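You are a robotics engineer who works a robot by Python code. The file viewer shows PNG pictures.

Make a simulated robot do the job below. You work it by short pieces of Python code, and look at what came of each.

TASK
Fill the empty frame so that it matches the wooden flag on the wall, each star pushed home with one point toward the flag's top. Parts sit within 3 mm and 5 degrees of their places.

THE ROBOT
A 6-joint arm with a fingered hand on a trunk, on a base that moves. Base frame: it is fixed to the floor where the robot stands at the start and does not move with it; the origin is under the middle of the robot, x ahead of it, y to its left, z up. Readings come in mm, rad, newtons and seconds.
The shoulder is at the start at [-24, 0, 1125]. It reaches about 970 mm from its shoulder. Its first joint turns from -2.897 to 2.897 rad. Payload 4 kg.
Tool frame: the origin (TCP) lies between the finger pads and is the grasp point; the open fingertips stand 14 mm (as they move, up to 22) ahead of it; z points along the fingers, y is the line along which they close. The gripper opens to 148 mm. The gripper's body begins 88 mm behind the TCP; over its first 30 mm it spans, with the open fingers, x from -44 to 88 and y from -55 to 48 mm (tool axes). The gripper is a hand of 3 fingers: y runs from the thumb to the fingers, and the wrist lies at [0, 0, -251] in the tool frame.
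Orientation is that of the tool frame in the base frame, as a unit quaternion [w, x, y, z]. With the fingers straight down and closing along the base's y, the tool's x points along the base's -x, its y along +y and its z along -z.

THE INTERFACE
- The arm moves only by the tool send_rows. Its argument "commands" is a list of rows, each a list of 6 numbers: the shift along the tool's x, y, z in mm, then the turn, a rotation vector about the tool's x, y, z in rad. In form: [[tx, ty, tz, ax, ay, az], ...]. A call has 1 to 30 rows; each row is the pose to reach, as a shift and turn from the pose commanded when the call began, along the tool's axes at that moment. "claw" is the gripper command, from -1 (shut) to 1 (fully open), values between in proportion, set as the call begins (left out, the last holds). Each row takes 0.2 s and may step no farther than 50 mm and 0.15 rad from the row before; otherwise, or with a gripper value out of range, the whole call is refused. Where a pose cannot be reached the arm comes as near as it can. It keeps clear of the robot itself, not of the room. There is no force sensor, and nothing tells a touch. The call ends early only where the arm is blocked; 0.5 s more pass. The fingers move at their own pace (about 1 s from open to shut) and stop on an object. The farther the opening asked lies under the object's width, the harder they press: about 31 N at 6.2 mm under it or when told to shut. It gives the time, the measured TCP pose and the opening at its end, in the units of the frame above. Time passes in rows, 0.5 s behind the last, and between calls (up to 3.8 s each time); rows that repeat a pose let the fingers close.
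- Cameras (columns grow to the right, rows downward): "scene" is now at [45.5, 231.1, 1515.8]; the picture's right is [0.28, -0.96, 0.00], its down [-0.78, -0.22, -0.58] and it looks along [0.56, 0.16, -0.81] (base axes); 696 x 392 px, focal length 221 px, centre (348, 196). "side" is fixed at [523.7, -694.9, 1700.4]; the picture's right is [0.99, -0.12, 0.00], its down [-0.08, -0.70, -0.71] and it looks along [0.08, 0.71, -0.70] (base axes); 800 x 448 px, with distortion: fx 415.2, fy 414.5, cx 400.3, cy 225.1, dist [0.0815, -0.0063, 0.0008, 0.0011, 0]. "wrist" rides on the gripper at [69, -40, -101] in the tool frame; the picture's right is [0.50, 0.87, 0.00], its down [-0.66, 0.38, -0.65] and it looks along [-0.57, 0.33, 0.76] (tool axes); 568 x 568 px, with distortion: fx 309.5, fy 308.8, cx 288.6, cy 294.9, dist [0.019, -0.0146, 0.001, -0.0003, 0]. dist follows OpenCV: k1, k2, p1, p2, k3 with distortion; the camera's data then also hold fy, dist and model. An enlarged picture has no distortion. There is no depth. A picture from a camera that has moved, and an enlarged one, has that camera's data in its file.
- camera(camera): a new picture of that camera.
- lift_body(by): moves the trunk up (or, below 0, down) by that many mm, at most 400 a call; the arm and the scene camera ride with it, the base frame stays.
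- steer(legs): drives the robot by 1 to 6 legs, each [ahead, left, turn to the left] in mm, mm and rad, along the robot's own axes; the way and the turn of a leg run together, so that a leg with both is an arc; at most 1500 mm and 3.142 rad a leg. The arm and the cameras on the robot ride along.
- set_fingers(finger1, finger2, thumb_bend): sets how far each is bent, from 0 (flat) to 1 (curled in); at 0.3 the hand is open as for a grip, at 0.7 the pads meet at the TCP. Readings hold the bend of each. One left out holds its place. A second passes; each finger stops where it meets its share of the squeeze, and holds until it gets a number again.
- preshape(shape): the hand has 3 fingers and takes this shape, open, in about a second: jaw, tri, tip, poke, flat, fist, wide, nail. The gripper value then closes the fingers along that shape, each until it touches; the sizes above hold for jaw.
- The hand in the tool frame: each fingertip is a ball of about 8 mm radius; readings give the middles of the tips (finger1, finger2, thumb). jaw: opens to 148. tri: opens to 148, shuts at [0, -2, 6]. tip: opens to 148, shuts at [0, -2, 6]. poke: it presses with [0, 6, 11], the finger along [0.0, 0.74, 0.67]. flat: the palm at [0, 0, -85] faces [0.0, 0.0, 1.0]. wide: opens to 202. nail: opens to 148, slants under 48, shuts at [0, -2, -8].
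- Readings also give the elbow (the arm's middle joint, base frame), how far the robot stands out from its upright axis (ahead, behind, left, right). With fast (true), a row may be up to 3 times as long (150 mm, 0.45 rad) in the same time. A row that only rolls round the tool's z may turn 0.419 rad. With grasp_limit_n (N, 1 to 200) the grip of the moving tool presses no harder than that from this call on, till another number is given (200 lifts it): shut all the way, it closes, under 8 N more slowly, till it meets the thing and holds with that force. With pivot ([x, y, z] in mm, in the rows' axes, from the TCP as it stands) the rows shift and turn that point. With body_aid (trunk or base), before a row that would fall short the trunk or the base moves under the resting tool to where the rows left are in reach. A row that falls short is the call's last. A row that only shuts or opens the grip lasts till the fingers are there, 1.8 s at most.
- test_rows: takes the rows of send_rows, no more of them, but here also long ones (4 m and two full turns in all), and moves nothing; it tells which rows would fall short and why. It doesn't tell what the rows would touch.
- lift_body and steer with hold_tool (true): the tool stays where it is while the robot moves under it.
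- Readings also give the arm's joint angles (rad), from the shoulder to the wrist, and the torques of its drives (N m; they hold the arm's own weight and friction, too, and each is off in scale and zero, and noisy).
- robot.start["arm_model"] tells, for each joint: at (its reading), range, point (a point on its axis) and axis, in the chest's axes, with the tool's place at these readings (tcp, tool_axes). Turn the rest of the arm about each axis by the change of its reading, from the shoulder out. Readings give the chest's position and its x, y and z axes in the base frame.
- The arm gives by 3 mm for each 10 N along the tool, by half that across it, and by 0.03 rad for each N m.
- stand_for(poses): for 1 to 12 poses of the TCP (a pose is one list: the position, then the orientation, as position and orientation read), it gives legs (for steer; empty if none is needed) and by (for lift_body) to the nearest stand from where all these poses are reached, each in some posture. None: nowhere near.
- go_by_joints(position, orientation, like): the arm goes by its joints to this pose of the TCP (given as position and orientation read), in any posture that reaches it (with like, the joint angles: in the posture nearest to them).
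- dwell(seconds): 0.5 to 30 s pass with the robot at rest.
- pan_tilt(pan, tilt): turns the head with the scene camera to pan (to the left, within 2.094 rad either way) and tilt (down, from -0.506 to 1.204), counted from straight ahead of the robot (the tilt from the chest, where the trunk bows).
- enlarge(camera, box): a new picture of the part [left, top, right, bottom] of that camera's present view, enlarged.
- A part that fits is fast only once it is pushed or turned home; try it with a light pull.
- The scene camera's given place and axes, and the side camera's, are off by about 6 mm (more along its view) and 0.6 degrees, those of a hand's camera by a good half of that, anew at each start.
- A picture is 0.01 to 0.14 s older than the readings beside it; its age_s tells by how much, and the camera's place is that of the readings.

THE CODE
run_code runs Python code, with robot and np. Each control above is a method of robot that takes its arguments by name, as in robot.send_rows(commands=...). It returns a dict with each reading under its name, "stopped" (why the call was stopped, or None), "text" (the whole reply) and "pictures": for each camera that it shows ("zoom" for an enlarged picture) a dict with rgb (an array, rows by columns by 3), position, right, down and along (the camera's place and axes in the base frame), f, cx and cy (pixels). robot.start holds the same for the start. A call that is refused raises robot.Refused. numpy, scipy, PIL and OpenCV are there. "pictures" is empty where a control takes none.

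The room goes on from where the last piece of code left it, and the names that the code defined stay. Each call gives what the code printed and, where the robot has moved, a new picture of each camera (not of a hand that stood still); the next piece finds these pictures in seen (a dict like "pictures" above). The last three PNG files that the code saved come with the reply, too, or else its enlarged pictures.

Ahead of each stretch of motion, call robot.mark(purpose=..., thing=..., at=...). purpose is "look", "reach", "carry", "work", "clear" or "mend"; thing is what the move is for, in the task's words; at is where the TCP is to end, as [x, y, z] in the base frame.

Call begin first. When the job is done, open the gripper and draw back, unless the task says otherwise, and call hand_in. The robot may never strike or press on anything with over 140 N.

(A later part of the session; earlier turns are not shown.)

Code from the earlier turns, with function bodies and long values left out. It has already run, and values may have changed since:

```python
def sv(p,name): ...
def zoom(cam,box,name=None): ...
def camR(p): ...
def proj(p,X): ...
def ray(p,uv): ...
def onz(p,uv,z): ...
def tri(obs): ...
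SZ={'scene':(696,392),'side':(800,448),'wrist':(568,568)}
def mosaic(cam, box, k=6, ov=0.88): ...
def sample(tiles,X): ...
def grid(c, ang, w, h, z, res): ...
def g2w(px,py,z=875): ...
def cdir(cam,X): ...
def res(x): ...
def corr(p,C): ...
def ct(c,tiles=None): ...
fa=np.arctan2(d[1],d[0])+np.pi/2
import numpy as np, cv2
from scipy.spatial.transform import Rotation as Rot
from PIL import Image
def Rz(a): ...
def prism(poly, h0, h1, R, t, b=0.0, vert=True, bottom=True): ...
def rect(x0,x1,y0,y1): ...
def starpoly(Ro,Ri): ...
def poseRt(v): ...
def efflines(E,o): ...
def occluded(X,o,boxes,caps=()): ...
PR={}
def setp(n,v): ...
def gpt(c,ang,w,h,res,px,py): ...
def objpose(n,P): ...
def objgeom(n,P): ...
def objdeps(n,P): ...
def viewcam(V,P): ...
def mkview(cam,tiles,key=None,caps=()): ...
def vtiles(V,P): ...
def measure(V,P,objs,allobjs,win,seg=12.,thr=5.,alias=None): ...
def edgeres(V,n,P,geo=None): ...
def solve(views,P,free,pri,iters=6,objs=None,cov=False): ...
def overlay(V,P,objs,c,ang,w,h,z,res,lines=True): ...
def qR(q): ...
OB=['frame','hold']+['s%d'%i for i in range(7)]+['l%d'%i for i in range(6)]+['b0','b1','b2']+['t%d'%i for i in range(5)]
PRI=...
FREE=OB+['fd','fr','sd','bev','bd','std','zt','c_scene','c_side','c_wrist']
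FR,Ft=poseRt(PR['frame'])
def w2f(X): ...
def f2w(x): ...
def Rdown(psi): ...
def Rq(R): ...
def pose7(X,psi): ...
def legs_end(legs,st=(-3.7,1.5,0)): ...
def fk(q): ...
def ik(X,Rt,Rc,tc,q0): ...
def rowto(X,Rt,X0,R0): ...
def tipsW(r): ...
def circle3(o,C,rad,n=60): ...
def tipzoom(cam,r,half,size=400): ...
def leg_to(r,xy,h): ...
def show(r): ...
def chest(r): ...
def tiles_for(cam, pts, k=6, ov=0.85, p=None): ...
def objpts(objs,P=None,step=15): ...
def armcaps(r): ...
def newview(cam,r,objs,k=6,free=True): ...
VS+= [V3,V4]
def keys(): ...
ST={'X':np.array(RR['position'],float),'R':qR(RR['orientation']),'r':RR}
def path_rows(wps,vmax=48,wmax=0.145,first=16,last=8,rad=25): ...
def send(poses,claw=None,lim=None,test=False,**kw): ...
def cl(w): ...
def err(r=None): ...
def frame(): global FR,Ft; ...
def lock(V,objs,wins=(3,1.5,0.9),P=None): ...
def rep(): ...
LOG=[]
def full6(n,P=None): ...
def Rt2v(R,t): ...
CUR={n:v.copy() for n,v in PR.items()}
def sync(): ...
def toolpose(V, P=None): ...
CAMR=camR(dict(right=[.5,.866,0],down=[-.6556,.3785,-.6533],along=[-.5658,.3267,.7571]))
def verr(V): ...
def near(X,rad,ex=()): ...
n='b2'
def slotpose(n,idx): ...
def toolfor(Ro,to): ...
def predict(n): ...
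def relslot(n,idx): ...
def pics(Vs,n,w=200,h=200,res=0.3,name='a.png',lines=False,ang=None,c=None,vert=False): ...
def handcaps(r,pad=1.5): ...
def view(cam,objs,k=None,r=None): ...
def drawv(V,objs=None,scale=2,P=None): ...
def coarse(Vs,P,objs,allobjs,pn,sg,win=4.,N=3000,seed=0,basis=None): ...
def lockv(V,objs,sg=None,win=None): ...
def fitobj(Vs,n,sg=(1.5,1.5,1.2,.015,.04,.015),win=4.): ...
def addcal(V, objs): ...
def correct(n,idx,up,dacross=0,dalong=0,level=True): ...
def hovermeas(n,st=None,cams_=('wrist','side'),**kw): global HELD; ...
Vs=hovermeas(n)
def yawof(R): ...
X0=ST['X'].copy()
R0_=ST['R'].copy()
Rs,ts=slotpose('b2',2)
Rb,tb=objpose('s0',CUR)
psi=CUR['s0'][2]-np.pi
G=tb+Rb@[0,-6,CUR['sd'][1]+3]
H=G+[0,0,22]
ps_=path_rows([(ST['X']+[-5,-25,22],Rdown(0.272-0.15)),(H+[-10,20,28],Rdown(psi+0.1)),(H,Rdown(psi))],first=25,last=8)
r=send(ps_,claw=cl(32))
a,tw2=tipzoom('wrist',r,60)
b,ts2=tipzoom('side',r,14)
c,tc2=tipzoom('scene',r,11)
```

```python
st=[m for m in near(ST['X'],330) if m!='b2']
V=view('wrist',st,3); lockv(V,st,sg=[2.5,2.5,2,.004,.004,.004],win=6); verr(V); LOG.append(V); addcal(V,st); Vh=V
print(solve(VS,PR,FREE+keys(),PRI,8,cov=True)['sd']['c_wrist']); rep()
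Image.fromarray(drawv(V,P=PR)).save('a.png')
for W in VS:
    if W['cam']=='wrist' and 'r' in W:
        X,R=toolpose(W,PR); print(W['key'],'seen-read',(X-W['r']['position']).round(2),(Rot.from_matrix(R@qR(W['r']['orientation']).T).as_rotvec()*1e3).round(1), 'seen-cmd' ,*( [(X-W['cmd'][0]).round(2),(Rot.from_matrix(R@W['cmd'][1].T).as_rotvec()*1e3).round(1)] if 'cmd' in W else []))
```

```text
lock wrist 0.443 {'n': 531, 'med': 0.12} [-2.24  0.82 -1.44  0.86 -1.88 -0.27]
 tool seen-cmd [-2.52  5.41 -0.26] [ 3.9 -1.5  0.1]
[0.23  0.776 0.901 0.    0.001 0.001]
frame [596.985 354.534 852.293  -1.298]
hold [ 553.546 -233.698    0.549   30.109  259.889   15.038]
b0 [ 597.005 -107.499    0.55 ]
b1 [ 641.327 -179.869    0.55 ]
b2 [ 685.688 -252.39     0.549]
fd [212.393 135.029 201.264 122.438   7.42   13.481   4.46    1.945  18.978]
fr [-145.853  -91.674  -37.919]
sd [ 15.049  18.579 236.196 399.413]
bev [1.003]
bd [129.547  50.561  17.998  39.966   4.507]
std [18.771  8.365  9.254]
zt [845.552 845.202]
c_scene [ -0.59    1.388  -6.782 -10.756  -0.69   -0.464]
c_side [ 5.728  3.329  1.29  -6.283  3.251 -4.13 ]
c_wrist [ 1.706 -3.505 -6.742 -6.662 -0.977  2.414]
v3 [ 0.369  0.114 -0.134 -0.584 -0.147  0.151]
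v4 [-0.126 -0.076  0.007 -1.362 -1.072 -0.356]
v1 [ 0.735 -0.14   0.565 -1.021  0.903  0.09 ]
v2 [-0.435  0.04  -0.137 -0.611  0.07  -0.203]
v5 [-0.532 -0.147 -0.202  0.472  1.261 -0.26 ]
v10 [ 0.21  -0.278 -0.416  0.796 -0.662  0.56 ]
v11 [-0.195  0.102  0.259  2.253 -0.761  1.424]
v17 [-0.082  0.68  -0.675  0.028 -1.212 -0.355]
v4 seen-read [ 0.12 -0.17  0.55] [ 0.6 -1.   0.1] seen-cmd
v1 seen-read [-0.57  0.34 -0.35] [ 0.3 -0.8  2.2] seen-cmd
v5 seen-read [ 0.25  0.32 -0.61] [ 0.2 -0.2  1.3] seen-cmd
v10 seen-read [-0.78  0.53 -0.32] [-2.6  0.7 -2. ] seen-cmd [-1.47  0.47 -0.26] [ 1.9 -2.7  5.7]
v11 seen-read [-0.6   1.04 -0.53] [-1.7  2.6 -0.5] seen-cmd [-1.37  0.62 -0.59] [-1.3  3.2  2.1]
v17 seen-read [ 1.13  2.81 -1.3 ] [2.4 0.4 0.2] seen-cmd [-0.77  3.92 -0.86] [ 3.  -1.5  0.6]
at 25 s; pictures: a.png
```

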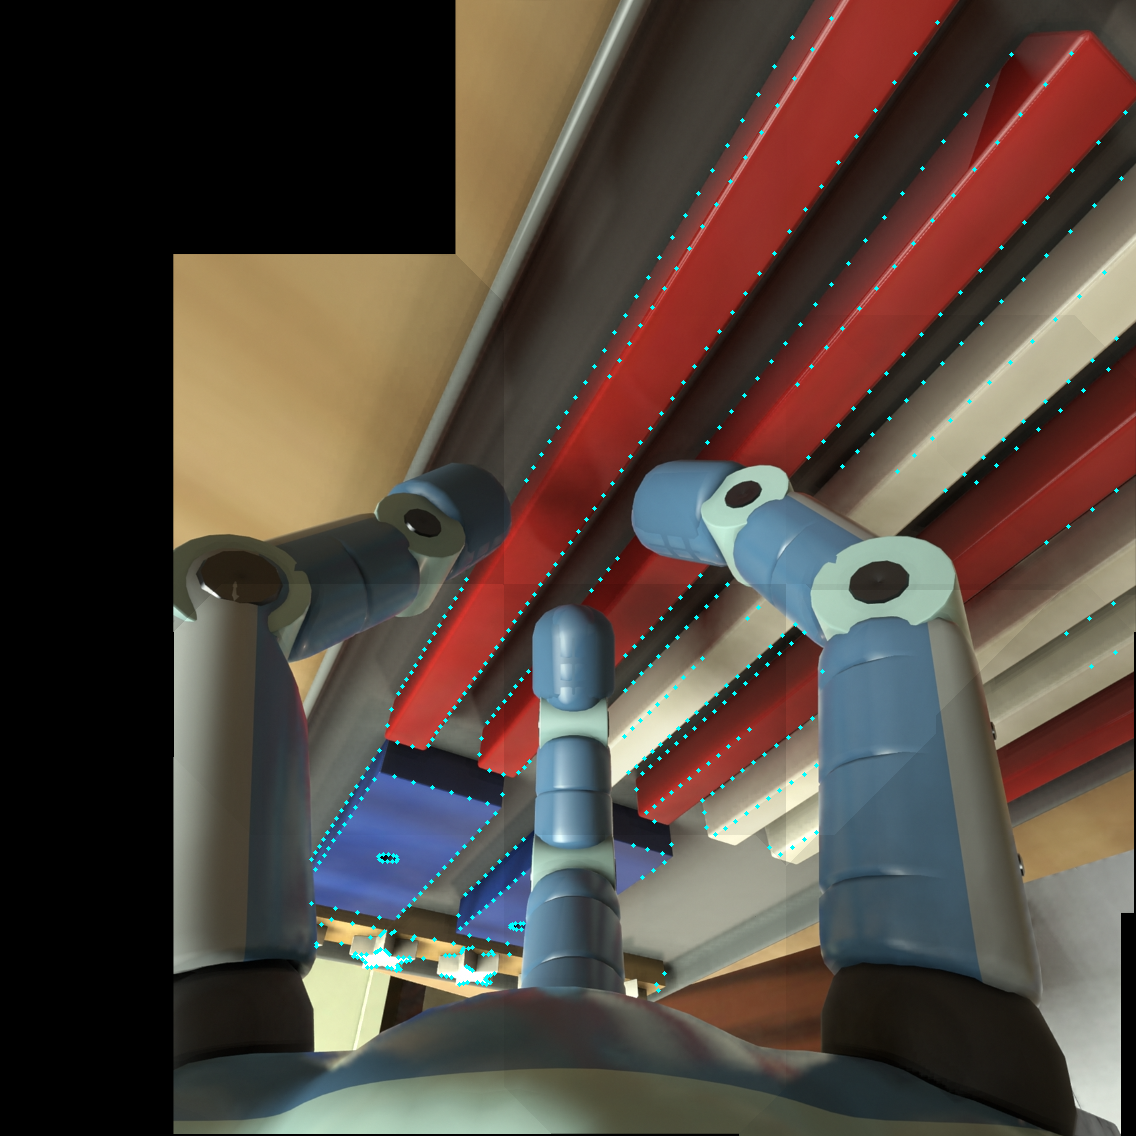

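```python
CAMo=np.array([69.3,-40.0,-101.0])
def resync():
    # take over the joint calibration; placed parts keep their place relative to the frame
    R0,t0=poseRt(CUR['frame']); R1,t1=poseRt(PR['frame'])
    for m in OB:
        if m in PLACED: Ro,to=poseRt(CUR[m]); CUR[m]=Rt2v(R1@R0.T@Ro,t1+R1@R0.T@(to-t0))
        else: CUR[m]=PR[m].copy()
    for k_ in keys(): CUR[k_]=PR[k_].copy()
    sync(); frame()
PLACED={'b2':2}; resync()
for W in VS:
    if W['cam']=='wrist' and 'r' in W:
        X,R=toolpose(W,PR); print(W['key'],'seen-read',(X-W['r']['position']).round(2), 'seen-cmd' ,*( [(X-W['cmd'][0]).round(2)] if 'cmd' in W else []))
o0,R0c=viewcam(dict(cam='wrist',o=CAMo,R=CAMR),PR); print('cam in tool',o0)
def toolray(u,v): d=np.array([(u/2-288.6)/309.5,(v/2-294.9)/309.5,1])@R0c; return d
for nm,uv,nrm,dn in [('th j2',(421,522),[1,0,0],[0,-1,0]),('th j1',(238,575),[1,0,0],[0,-1,0]),('f1 j2',(742,494),[.5,-.866,0],[.866,.5,0]),('f1 j1',(879,584),[.5,-.866,0],[.866,.5,0])]:
    d=toolray(*uv); h=7.8 if 'j2' in nm else 9.5; X=o0+d*(h-o0@nrm)/(d@nrm); print(nm,'rho,z',X@dn,X[2])
Vs=[view(c,['frame','b2']) for c in ('side','scene')]
for V in Vs: lockv(V,['frame'])
fitobj(Vs,'b2'); relslot('b2',2)
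# tray rim left of s0: the line seen in the hand camera and in the side camera
Rb,tb=objpose('s0',CUR)
ow,Rw=viewcam(Vh,CUR)
for uv in [(560,140),(470,335)]:
    d=np.array([(uv[0]/2-288.6)/309.5,(uv[1]/2-294.9)/309.5,1])@Rw
    print([(Rb.T@(ow+d*(tb[2]+z-ow[2])/d[2]-tb))[1].round(1) for z in (5,10,15,20)])
Image.fromarray(np.hstack([sample(vtiles(V,PR),grid(tb[:2]+(Rb@[0,20,0])[:2],PR['s0'][2],80,100,tb[2]+15,0.2)) for V in VS[:4]])).save('a.png')
```

```text
v4 seen-read [2.12 0.83 1.45] seen-cmd
v1 seen-read [1.24 1.65 0.55] seen-cmd
v5 seen-read [1.44 2.21 0.29] seen-cmd
v10 seen-read [0.85 2.05 0.59] seen-cmd [0.17 1.99 0.64]
v11 seen-read [1.06 2.53 0.36] seen-cmd [0.3  2.12 0.29]
v17 seen-read [-0.05  0.9  -0.41] seen-cmd [-1.96  2.02  0.03]
cam in tool [  76.266  -42.052 -103.814]
th j2 rho,z 34.54393852854817 -13.399384993019169
th j1 rho,z 54.61994403701799 -41.801899029563856
f1 j2 rho,z 40.45696050096535 -9.184119963781967
f1 j1 rho,z 52.67920388223089 -42.7818645611902
 lock side 0.768 {'n': 507, 'med': 0.132} [-0.04  0.05 -0.2   0.04  0.05 -0.25]
 lock scene 0.704 {'n': 1147, 'med': 0.094} [-0.63 -0.57 -0.03 -1.22  0.23 -0.5 ]
 fit b2 0.69 0.189 [0, 57] moved [ -0.62  -0.15   0.98  -0.96 -14.34  -0.  ] sd [0.72 0.33 0.86 1.63 9.06 2.64]
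 in slot axes: along,across,up [-0.77 -0.12  0.98] roll,pitch,yaw mrad [-14.3   0.   -1. ]
[np.float64(36.1), np.float64(36.2), np.float64(36.3), np.float64(36.5)]
[np.float64(36.5), np.float64(36.6), np.float64(36.7), np.float64(36.8)]
at 25 s; pictures: a.png
```

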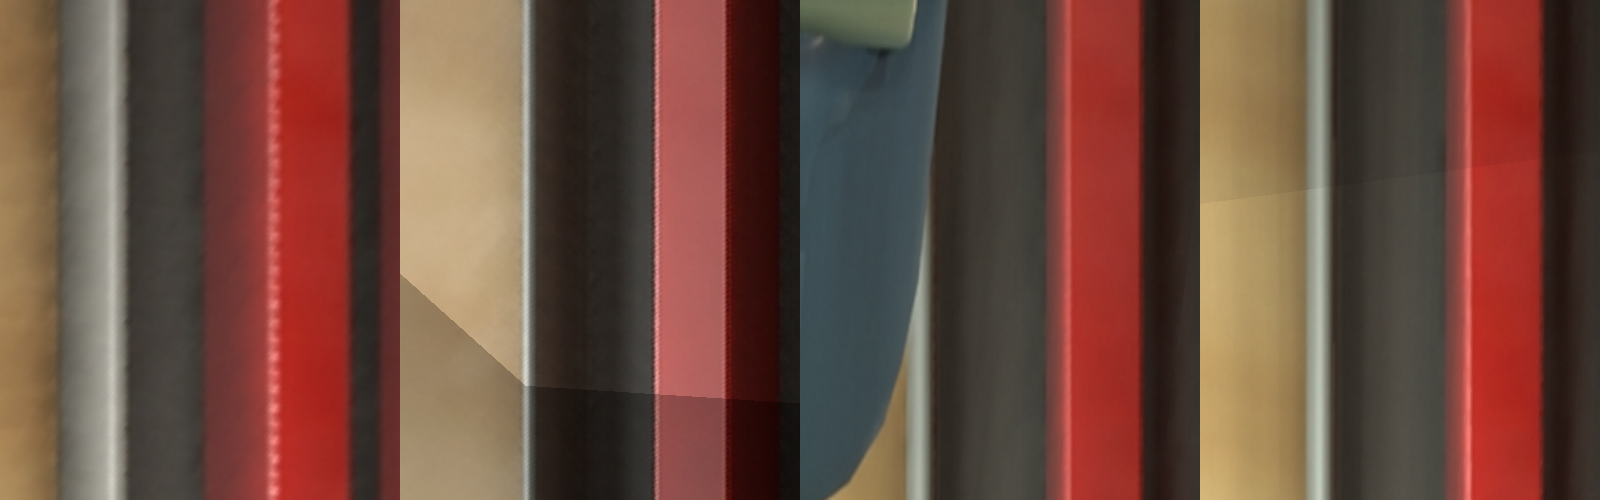

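```python
Rs,ts=slotpose('b2',2); CUR['b2']=Rt2v(Rs,ts+Rs@[0.1,0.1,0])
def graspcmd(V,n,off,d,along=0.):
    # command that brings the seen tool to the grasp pose on part n
    Xt,Rt=toolpose(V); Rb,tb=objpose(n,CUR); psi=np.arctan2(Rb[1,0],Rb[0,0])
    if np.cos(psi-yawof(Rt))<0: psi+=np.pi
    Rg=Rdown(psi); H=CUR['bd'][2] if n[0]=='b' else 18.2
    G=tb+Rb@[along,0,H+6-d]+Rg@[0,off,0]
    return G-(Xt-V['cmd'][0]),Rz(psi-yawof(Rt))@V['cmd'][1]
n='s0'; G,Rg=graspcmd(Vh,n,5.0,4.5); print(G-ST['X'])
r=send(path_rows([(G+[0,0,10],Rg),(G,None)],first=12,last=6,rad=4)); err()
r=send([(ST['X'],ST['R'])]*3,claw=cl(19),lim=10); err(); print(r['bend'])
CUR[n]=full6(n,CUR)
st=[m for m in near(ST['X'],330) if m not in('b2',n)]
V=view('wrist',st+[n]); lockv(V,st); verr(V); LOG.append(V); fitobj([V],n)
Xt,Rt=toolpose(V); Ro,to=poseRt(CUR[n]); HELD=(Rt.T@Ro,Rt.T@(to-Xt)); print(HELD[1])
Image.fromarray(drawv(V)).save('a.png')
```

```text
[  2.535  -1.619 -24.839]
t 25.9 pos [762.7, 14.0, 865.7] err [-0.74  1.44  0.48] [-0.8 -4.4  2.8] w 32.4 tips [[20.7, 11.7, 5.6], [-20.1, 11.3, 4.6], [0.0, -23.6, 5.5]] chest 1128.4
t 27.3 pos [762.7, 14.0, 865.9] err [-0.74  1.44  0.68] [-0.3 -6.3  2.8] w 21.7 tips [[7.1, 7.3, 1.4], [-6.5, 6.1, 2.3], [0.0, -18.9, 5.0]] chest 1128.4
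[0.71, 0.7, 0.63]
 lock wrist 0.429 {'n': 327, 'med': 0.107} [-1.63 -0.53  0.19  0.75 -0.01 -1.7 ]
 tool seen-cmd [-0.54  3.11  1.03] [ 0.5 -5.6  4. ]
 fit s0 0.493 0.026 [130] moved [  2.12   3.     1.1    1.5  -19.37   6.44] sd [0.68 0.46 0.29 1.01 3.67 3.19]
[ 1.522 -6.306 19.597]
at 27 s; pictures: scene, wrist, side, a.png
```

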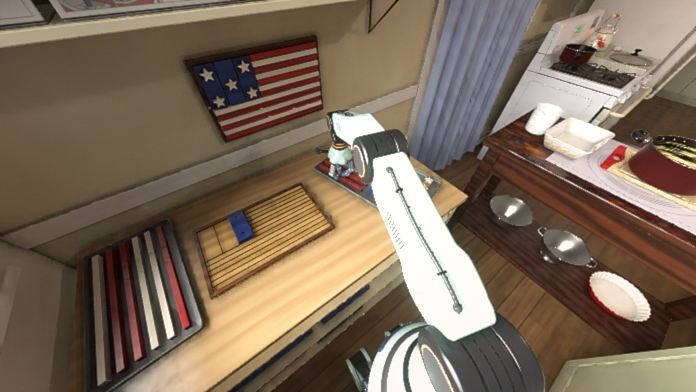

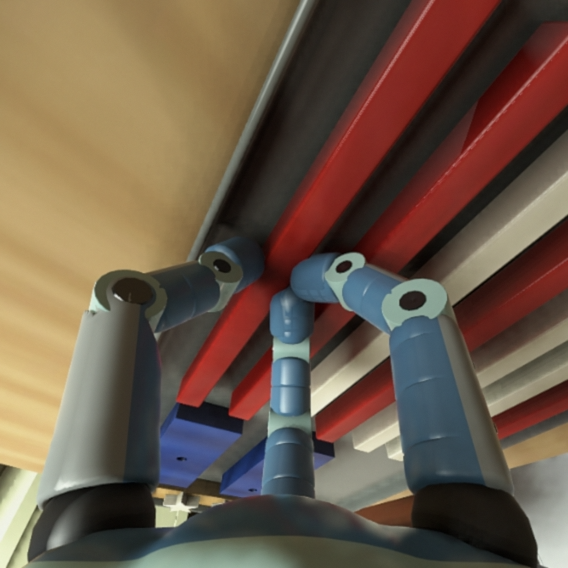

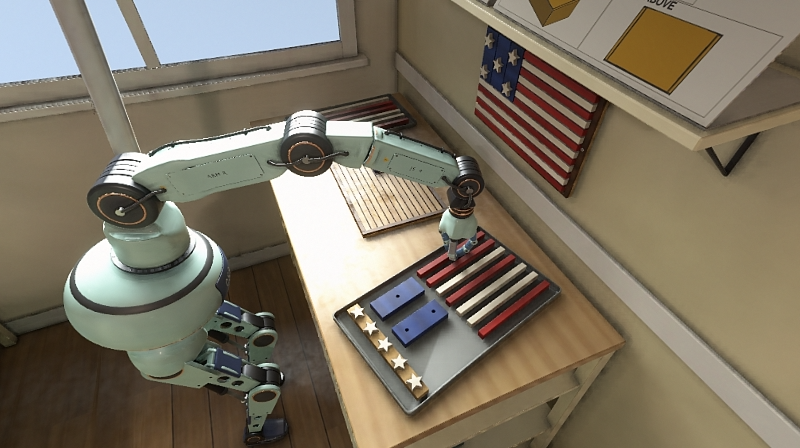

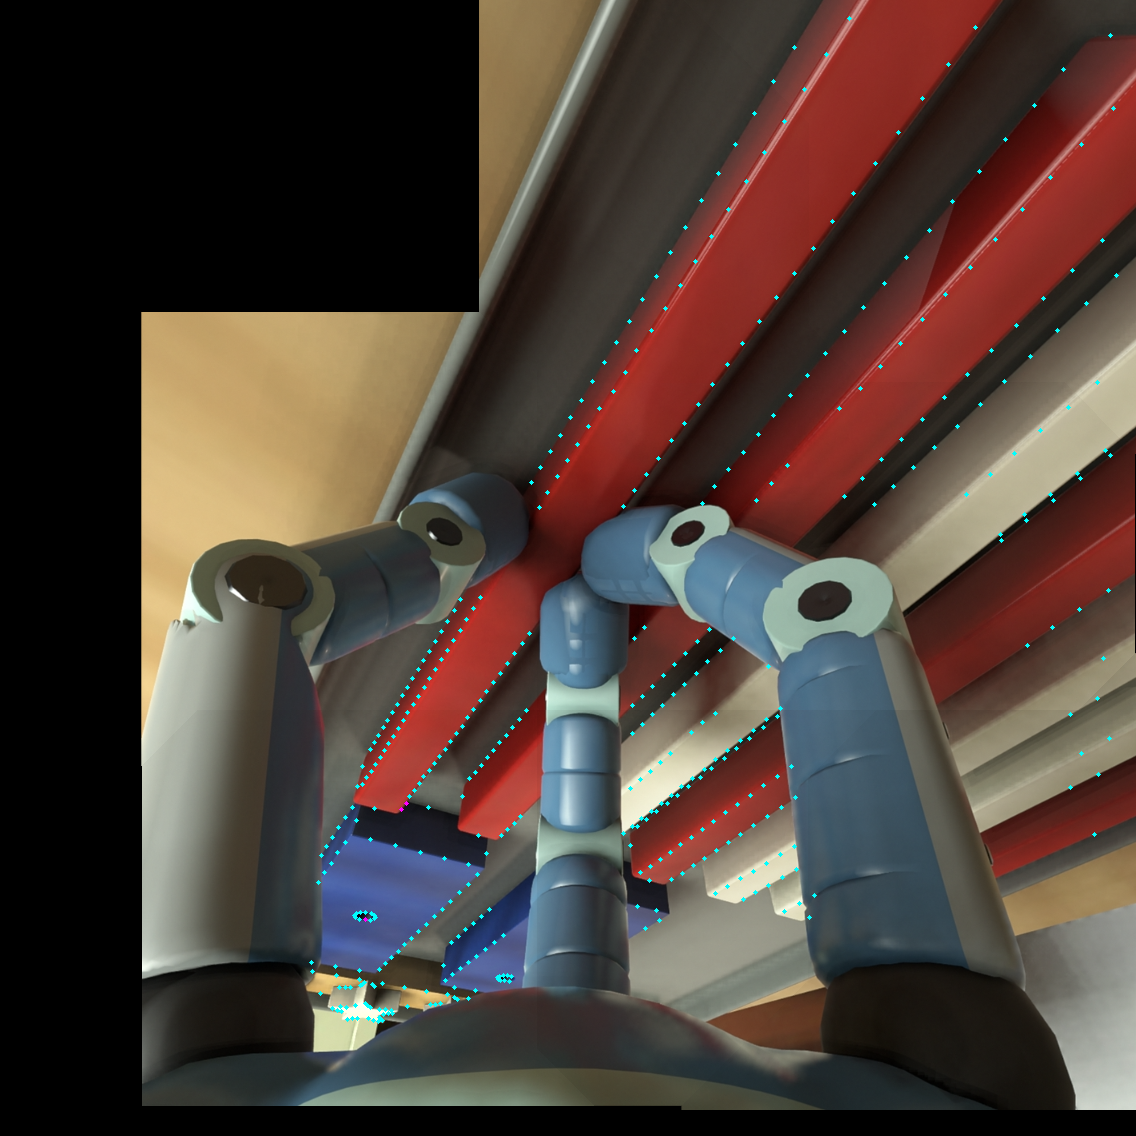

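```python
def closeup(cam,X,half,name=None):
    p=robot.camera(camera=cam)['pictures'][cam]; uv=proj(corr(p,PR['c_'+cam]),X); W,H=SZ[cam]; hw=half*W/H
    l=int(np.clip(uv[0]-hw,0,W-2*hw)); t=int(np.clip(uv[1]-half,0,H-2*half)); return zoom(cam,[l,t,l+int(2*hw),t+2*half],name)
Xc=tipsW(r).mean(0)
closeup('wrist',Xc,65,'a.png'); closeup('side',Xc,18,'b.png'); closeup('scene',Xc,14,'c.png')
```

```text
at 27 s; pictures: a.png, b.png, c.png
```

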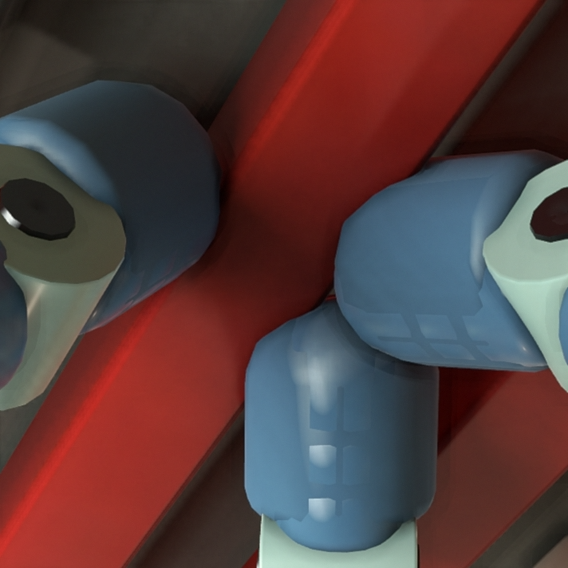

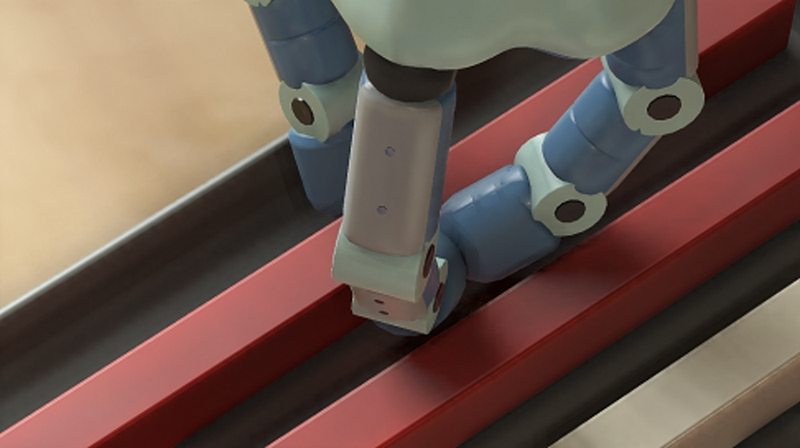

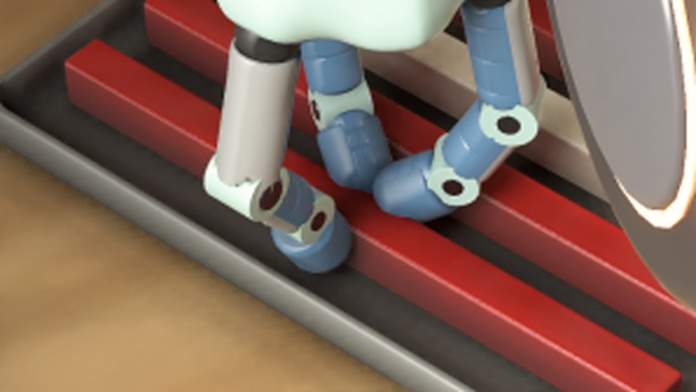

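```python
Rs,ts=slotpose(n,1)
robot.mark(purpose='carry',thing='red stripe',at=(ts+[0,0,20]).tolist())
X0=ST['X'].copy()
r=send([(X0+[0,0,6],ST['R']),(X0+[0,0,16],ST['R']),(X0+[0,0,28],ST['R'])]); err()
Vs=hovermeas(n,st,('wrist','side')); print(CUR[n]); Image.fromarray(drawv(Vs[0])).save('a.png')
closeup('scene',tipsW(r).mean(0),24,'c.png');
```

```text
t 28.3 pos [762.3, 14.0, 892.8] err [-1.14  1.44 -0.42] [-0.3 -6.3  2.8] w 21.4 tips [[5.7, 7.5, 1.1], [-6.5, 6.1, 2.3], [0.0, -18.9, 5.0]] chest 1128.4
 lock wrist 0.476 {'n': 367, 'med': 0.122} [-2.07  0.13 -0.75 -0.5  -0.09 -1.88]
 tool seen-cmd [-0.66  2.95  0.55] [ 0.7 -6.   3.8]
 lock side 0.736 {'n': 1250, 'med': 0.129} [ 0.02  0.05 -0.09  0.05 -0.01 -0.08]
 fit s0 0.449 0.041 [97, 31] moved [ -3.23  -0.35  -2.31  -8.7  155.99  -9.86] sd [0.18 0.12 0.07 0.4  3.33 1.02]
 held [-1.42 -7.72 21.88]
[757.64   21.347 871.859   0.543   0.137  -0.004]
at 28 s; pictures: scene, wrist, side, a.png, c.png
```

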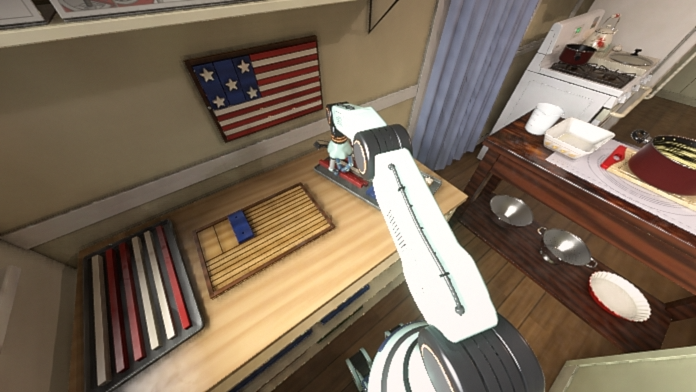

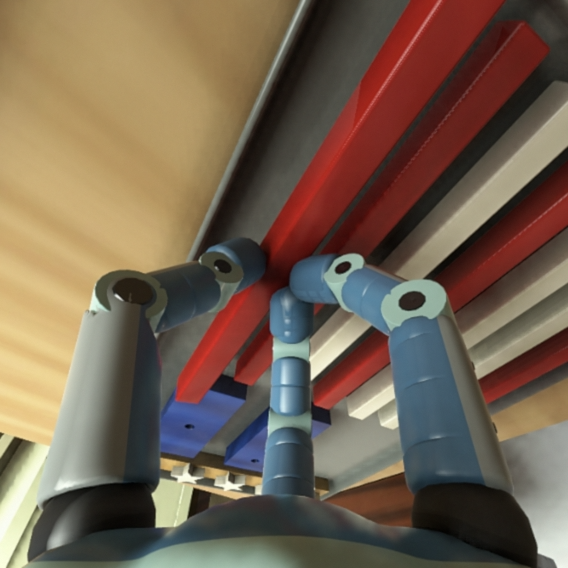

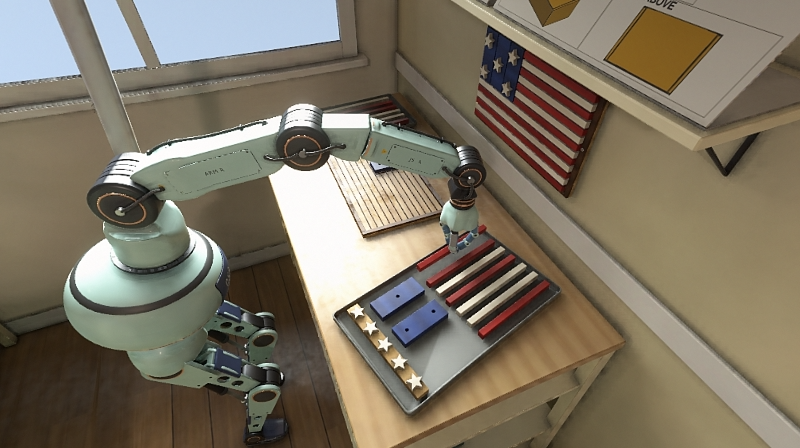

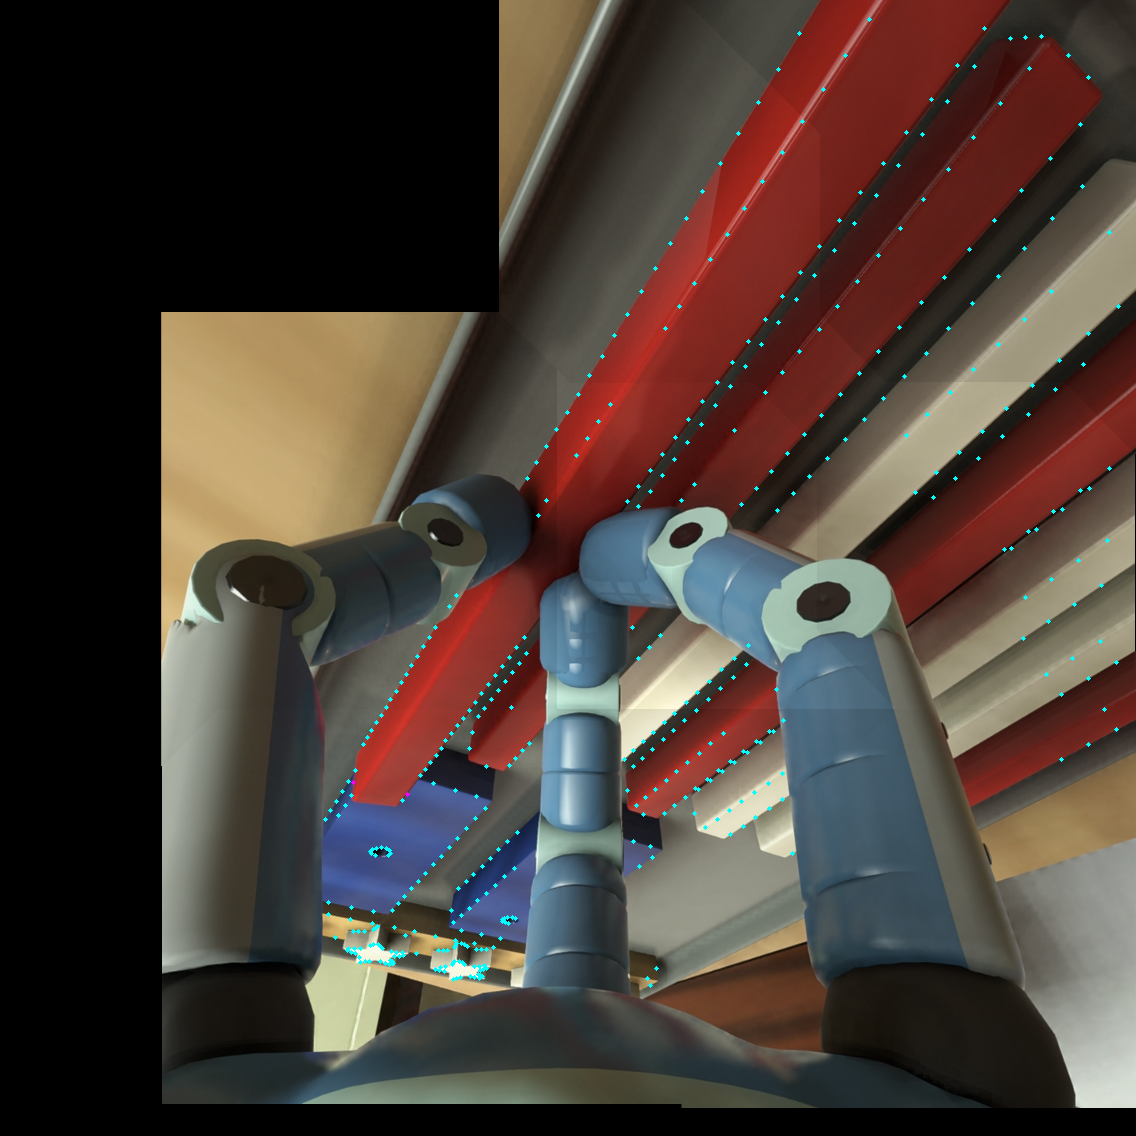

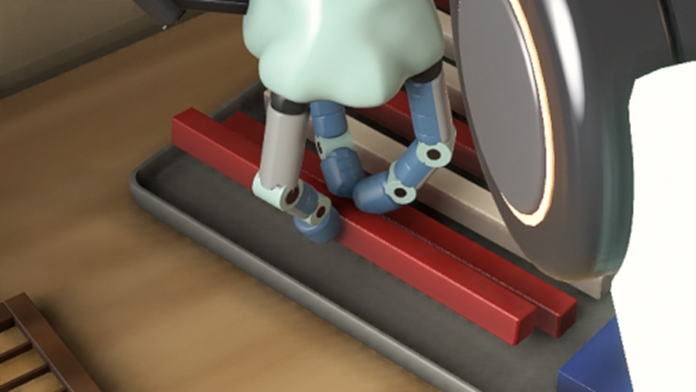

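```python
OFF=np.array([0.0,2.3,0.4])   # seen minus commanded
def placepose(n,idx,up,psi,roll=None):
    Rs,ts=slotpose(n,idx); best=None
    for Rr in (Rs,Rs@Rz(np.pi)):
        X,R=toolfor(Rr,ts+[0,0,up])
        if np.cos(yawof(R)-psi)>0: best=(X-OFF,R)
    return best
X1,R1=placepose(n,1,12.5,-1.3); print(X1,Rot.from_matrix(Rdown(-1.2987).T@R1).as_rotvec())
X0=ST['X'].copy()
ps_=path_rows([(X0+[-4,12,12],None),(X1+[0,0,24],R1),(X1,None)],first=12,last=5,vmax=40,wmax=0.13)
print(len(ps_),send(ps_,test=True).split('\n')[0])
r=send(ps_); err()
Vs=hovermeas(n,['frame','b2'],('wrist','side','scene')); relslot(n,1); Image.fromarray(drawv(Vs[0])).save('a.png'); pics(Vs,n,280,70,0.2,'b.png',vert=True)
```

```text
[732.788 306.393 887.137] [-0.139  0.001 -0.011]
15 every row is in reach
t 31.6 pos [731.9, 307.2, 887.1] err [-0.89  0.81 -0.04] [-0.2  1.9 -0.4] w 21.4 tips [[5.7, 7.5, 1.1], [-6.5, 6.1, 2.3], [0.0, -18.9, 5.0]] chest 1128.4
 lock wrist 0.415 {'n': 433, 'med': 0.06} [ 0.37  0.44 -0.87  2.86 -4.91 -5.71]
 tool seen-cmd [0.56 2.05 0.28] [-2.6  6.9  1.9]
 lock side 0.741 {'n': 1120, 'med': 0.126} [-0.26  0.02 -0.21  0.01  0.25 -0.39]
 lock scene 0.672 {'n': 811, 'med': 0.102} [ 0.12 -1.44  0.28 -2.27 -0.52 -0.68]
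 fit s0 0.435 0.196 [128, 39, 24] moved [ -0.49  -0.3    1.57   6.22 -11.37   1.29] sd [0.09 0.2  0.17 0.9  3.79 1.75]
 held [-1.58 -8.06 20.26]
 in slot axes: along,across,up [ 0.57 -0.24 13.99] roll,pitch,yaw mrad [ 4.1 -1.9  8.1]
at 32 s; pictures: scene, wrist, side, a.png, b.png
```

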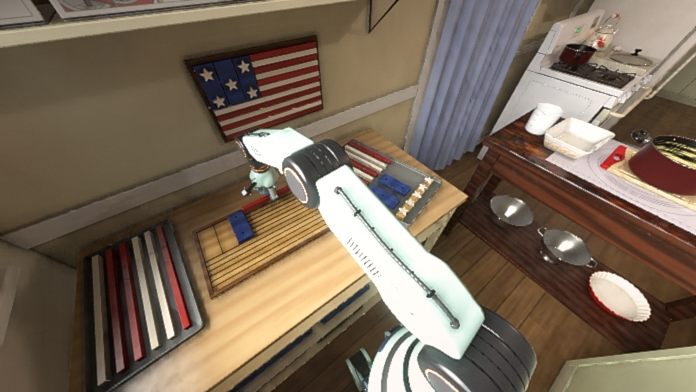

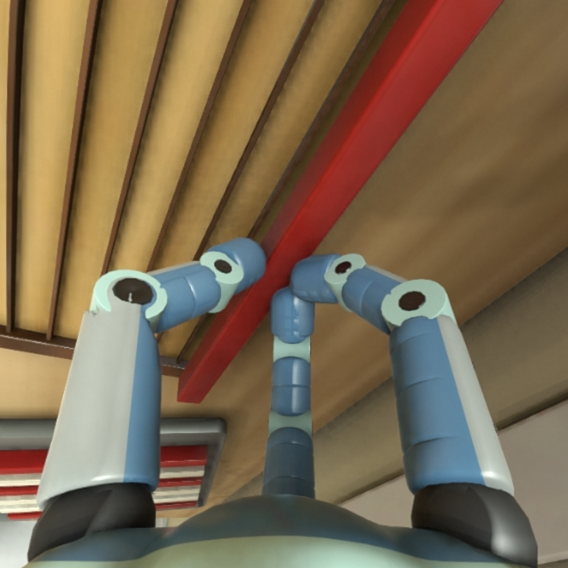

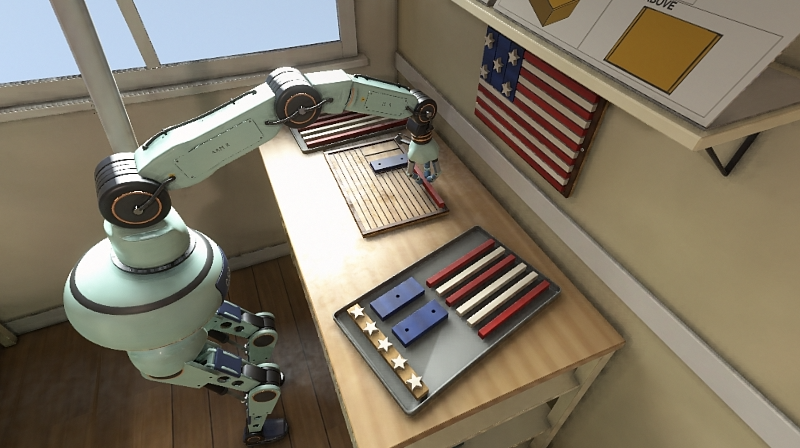

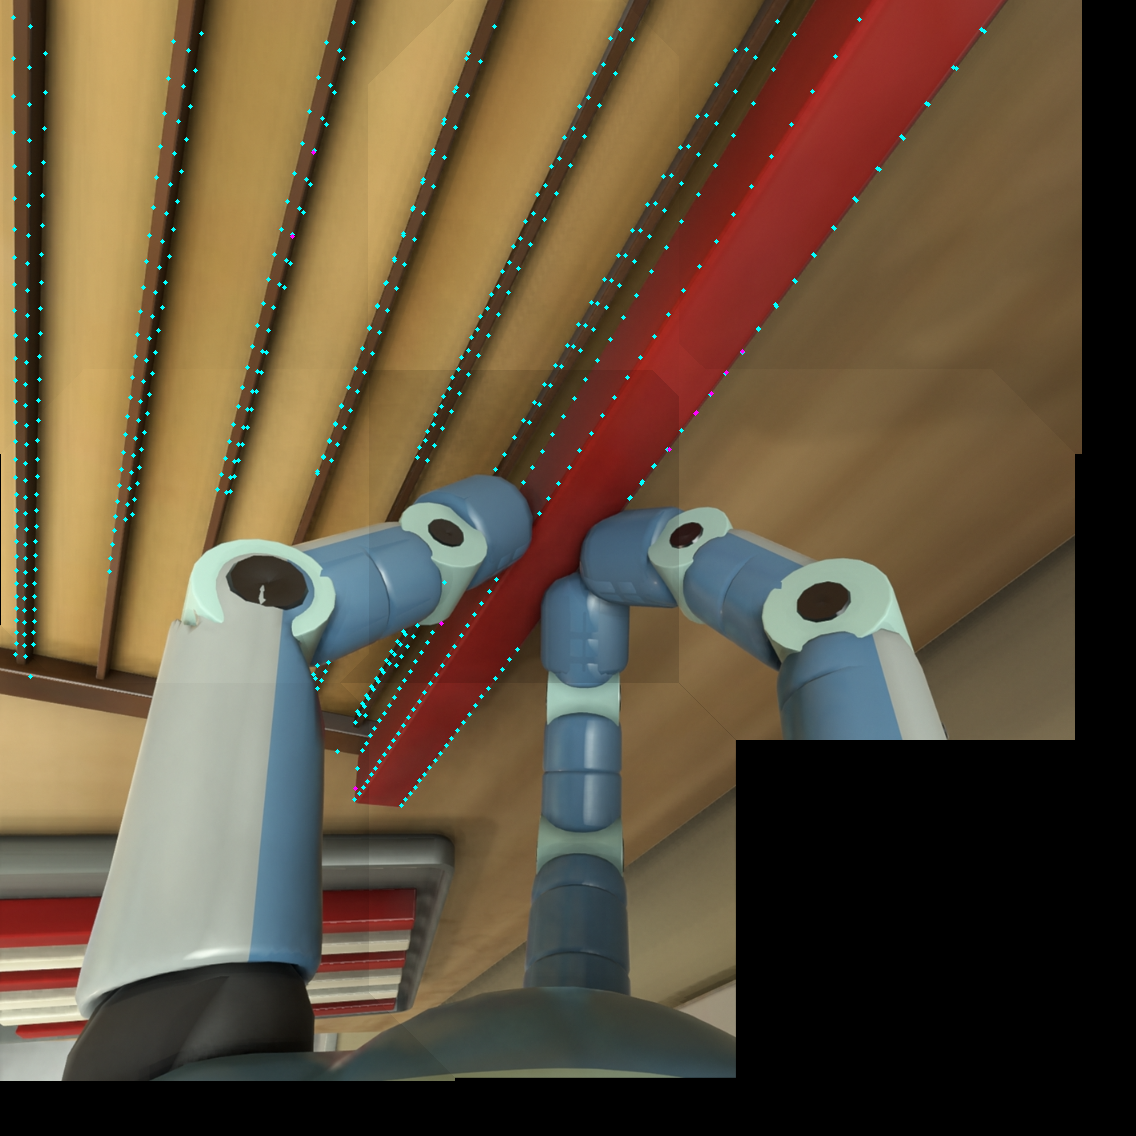

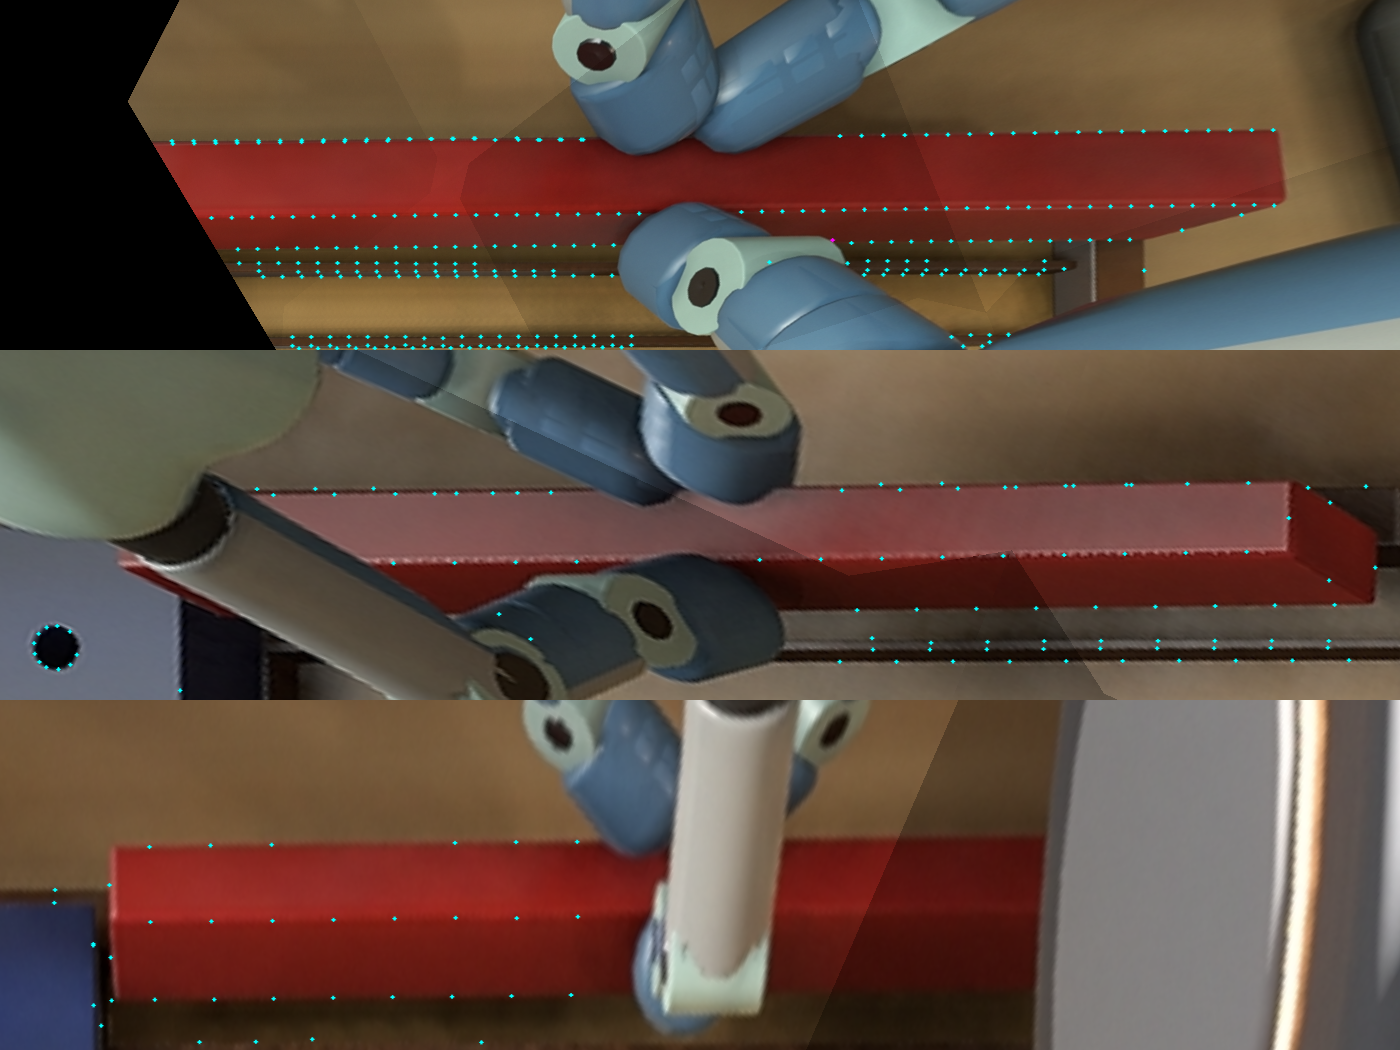

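```python
Q={k:v.copy() for k,v in CUR.items()}
pri={V['key']:(np.zeros(6),[2,2,2,.004,.004,.004] if V['cam']!='side' else [.3,.3,.3,.0005,.0005,.0005]) for V in Vs}
pri['sd']=(CUR['sd'].copy(),[.5,.5,.3,.3]); pri['bev']=([0.8],[0.5])
for it in range(3):
    for V in Vs: measure(V,Q,['frame','b2',n],OB,0.7)
    inf=solve(Vs,Q,[n,'sd','bev']+[V['key'] for V in Vs],pri,6,cov=True); print(inf['med'],Q['sd'],Q['bev'],Q[n]-CUR[n],inf['sd']['sd'])
for V in Vs:
    M=V['M'][n]; rr=edgeres(V,n,Q); print(V['cam'],{int(i):(int((M[:,0]==i).sum()),round(float(np.median(rr[M[:,0]==i])),2)) for i in np.unique(M[:,0])})
closeup('side',f2w([200,114,20]),12,'a.png'); closeup('scene',f2w([-37,114,20]),11,'b.png'); closeup('wrist',f2w([200,114,25]),48,'c.png');
```

```text
0.104 [ 15.618  17.909 236.183 399.413] [0.935] [ 0.246  0.377 -0.379 -0.001  0.016 -0.   ] [0.233 0.344 0.243 0.3  ]
0.104 [ 15.718  17.853 236.235 399.413] [0.912] [ 0.306  0.357 -0.344 -0.     0.013 -0.001] [0.207 0.331 0.232 0.3  ]
0.101 [ 15.8    17.869 236.214 399.413] [0.891] [ 0.373  0.446 -0.356 -0.001  0.005 -0.002] [0.207 0.333 0.232 0.3  ]
wrist {0: (40, 0.02), 2: (47, 0.07), 3: (1, 0.05), 6: (36, 0.01), 11: (2, -0.1)}
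side {0: (12, 0.07), 2: (8, -0.43), 3: (1, -0.4), 6: (10, 0.03), 7: (1, 0.15), 8: (1, 0.17), 11: (1, -0.46)}
scene {0: (6, -0.36), 1: (1, -0.15), 2: (8, 0.3), 6: (8, -0.18), 10: (1, -0.17)}
at 32 s; pictures: a.png, b.png, c.png
```

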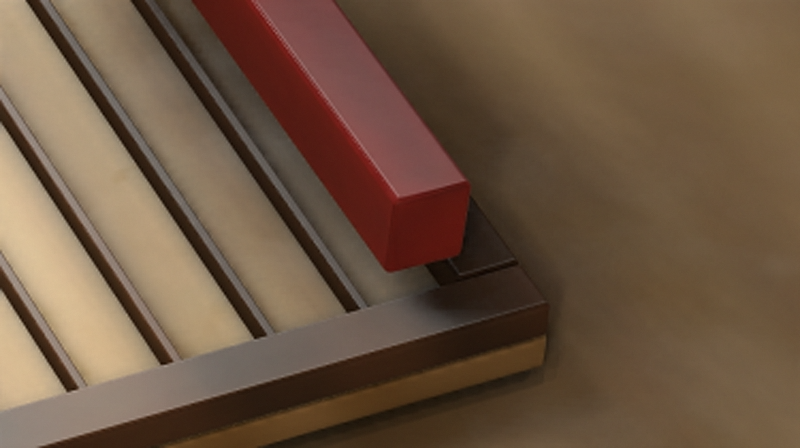

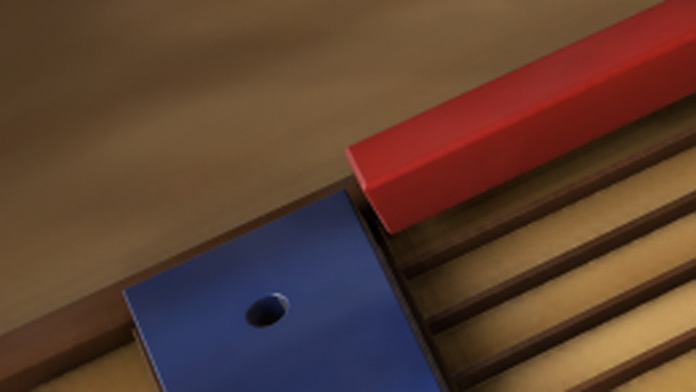

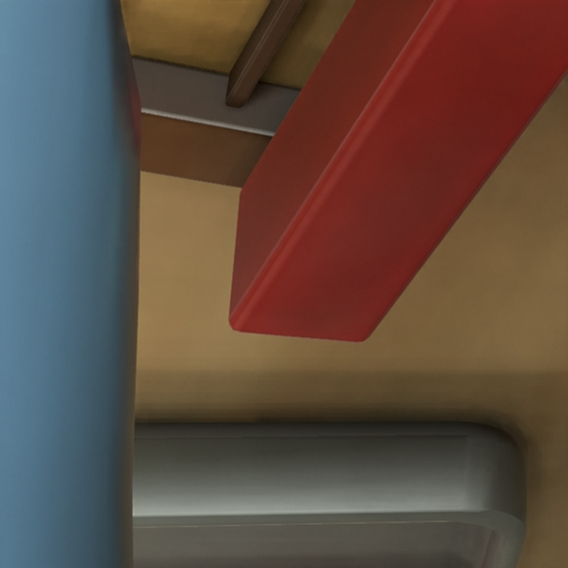

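```python
def edgestats(n,views,P,idxs):
    for i in idxs:
        out=[]
        for V in views:
            if n not in V['M']: continue
            M=V['M'][n]; s=M[:,0]==i
            if s.sum()<3: continue
            o,R=viewcam(V,P); E=objgeom(n,P)[0]; A,B,e,m,f1,f2=efflines(E,o); d=M[s,1:4]@R; c=np.cross(e[i],d); c/=np.linalg.norm(c,axis=1,keepdims=True)
            sgn=c@E[i,9:12]; rr=edgeres(V,n,P)[s]
            out.append('%s%s:%+.2f(%d,%.1f)'%(V['cam'][:2],'c' if f1[i]&f2[i] else 's',np.median(-rr/sgn),s.sum(),abs(np.median(sgn))))
        print(n,i,' '.join(out))
# offsets along each edge's outward normal; frame: 0-3 outer (bottom,right,top,left), 8-11 inner
edgestats('frame',VS,PR,[0,1,2,3,8,9,10,11])
for b in ('b0','b1','b2'): edgestats(b,VS,PR,[0,1,2,3])
Image.fromarray(np.vstack([np.hstack([sample(vtiles(V,PR),grid(f2w(p)[:2],fa,50,50,Ft[2]+7.4,0.125)) for V in (VS[0],VS[1],VS[3])]) for p in ([-195,115,0],[195,115,0],[195,-115,0])])).save('a.png')
```

```text
frame 0 scc:+0.33(35,0.8) sic:-0.12(35,1.0) wrc:-0.25(15,0.7) wrc:-0.23(19,0.8) scc:+0.46(35,0.9)
frame 1 scs:-0.21(20,0.9) sic:+0.05(22,0.7) wrc:+0.07(22,0.8) wrc:+0.05(15,0.9) scs:-0.14(22,1.0) wrc:-0.59(4,0.3)
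frame 2 scs:+0.11(35,0.7) sis:-0.50(35,0.9) wrs:+0.28(23,0.5) wrs:+0.23(24,0.6) scs:+0.08(35,0.7) wrs:+0.49(3,0.5) wrs:-0.14(11,0.7) wrs:-0.14(12,0.6)
frame 3 scs:-0.03(22,1.0) sis:-0.03(22,0.6) scs:+0.01(22,1.0) wrs:-0.09(5,0.6) wrs:-0.02(5,0.6)
frame 8 scs:-0.08(33,0.8) sis:+0.07(33,1.0) wrs:-0.08(14,0.7) wrs:+0.02(19,0.8) scs:-0.09(33,0.9)
frame 9 scc:-0.03(20,0.9) sis:+0.13(19,0.7) wrs:+0.06(20,0.8) wrs:-0.06(14,0.9) scc:-0.19(20,1.0)
frame 10 scc:+0.15(33,0.7) sic:+0.02(33,0.9) wrc:-0.29(24,0.5) wrc:+0.31(28,0.6) scc:+0.31(33,0.7) wrc:+0.01(4,0.5) wrc:-0.09(8,0.7) wrc:-0.09(9,0.7)
frame 11 scc:+0.05(20,1.0) sic:-0.20(20,0.6) scc:+0.00(20,1.0) wrc:-0.01(6,0.6) wrc:-0.03(6,0.6)
b0 0 scs:+0.14(10,0.7) sic:-0.04(10,0.9) wrs:+0.08(10,0.9) wrs:+0.11(10,0.9) scs:+0.21(10,0.8) wrs:+0.13(16,0.8)
b0 1 scs:+0.14(4,0.9) sis:-0.39(4,0.9) wrs:+0.24(4,0.6) wrs:+0.06(4,0.8) scs:+0.17(4,0.9) wrc:-0.13(6,0.5)
b0 2 scc:+0.99(10,0.8) sis:+0.20(10,0.9) wrc:-0.28(10,1.0) wrc:+0.04(10,1.0) scc:+1.07(10,0.8) wrc:+0.14(12,1.0)
b0 3 scc:+0.19(4,0.9) sic:-0.36(4,0.9) wrc:+0.25(4,0.8) wrc:+0.15(4,0.9) scc:+0.21(4,1.0) wrs:+0.28(4,0.4)
b1 0 scs:+0.16(10,0.7) sic:-0.05(10,0.9) wrs:+0.05(10,0.8) scs:+0.28(8,0.7) wrc:-0.06(6,0.9) wrs:-0.22(3,0.6)
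b1 1 scs:+0.04(4,0.9) sis:-0.11(4,0.9) wrs:+0.13(4,0.6) wrs:-0.02(4,0.8) wrs:+0.12(4,0.7) wrc:+0.03(3,0.5)
b1 2 sis:+0.04(10,0.9) wrc:+0.21(10,0.9) wrc:+0.23(8,0.9) scc:+1.04(10,0.7) wrs:-0.07(3,0.7) wrc:+0.12(10,0.7)
b1 3 scc:+0.19(4,0.9) sic:-0.07(4,0.9) wrc:+0.26(4,0.8) scc:+0.18(4,1.0) wrc:-0.30(4,1.0) wrs:-0.06(3,0.4)
b2 0 scs:+0.22(10,0.6) sic:-0.08(10,1.0) wrs:+0.05(8,0.8) scs:+0.23(7,0.7) wrc:-0.03(10,1.0)
b2 1 scs:+0.10(4,0.9) sis:-0.14(4,0.9) wrs:+0.02(4,0.6) wrs:-0.07(4,0.7)
b2 2 sis:-0.18(10,0.9) wrc:+0.34(10,0.8) scc:+1.17(10,0.7) wrs:-0.13(10,0.9)
b2 3 scc:+0.12(4,0.9) sic:-0.10(4,0.9) wrc:+0.22(3,0.8) wrc:-0.08(4,1.0)
at 32 s; pictures: a.png
```

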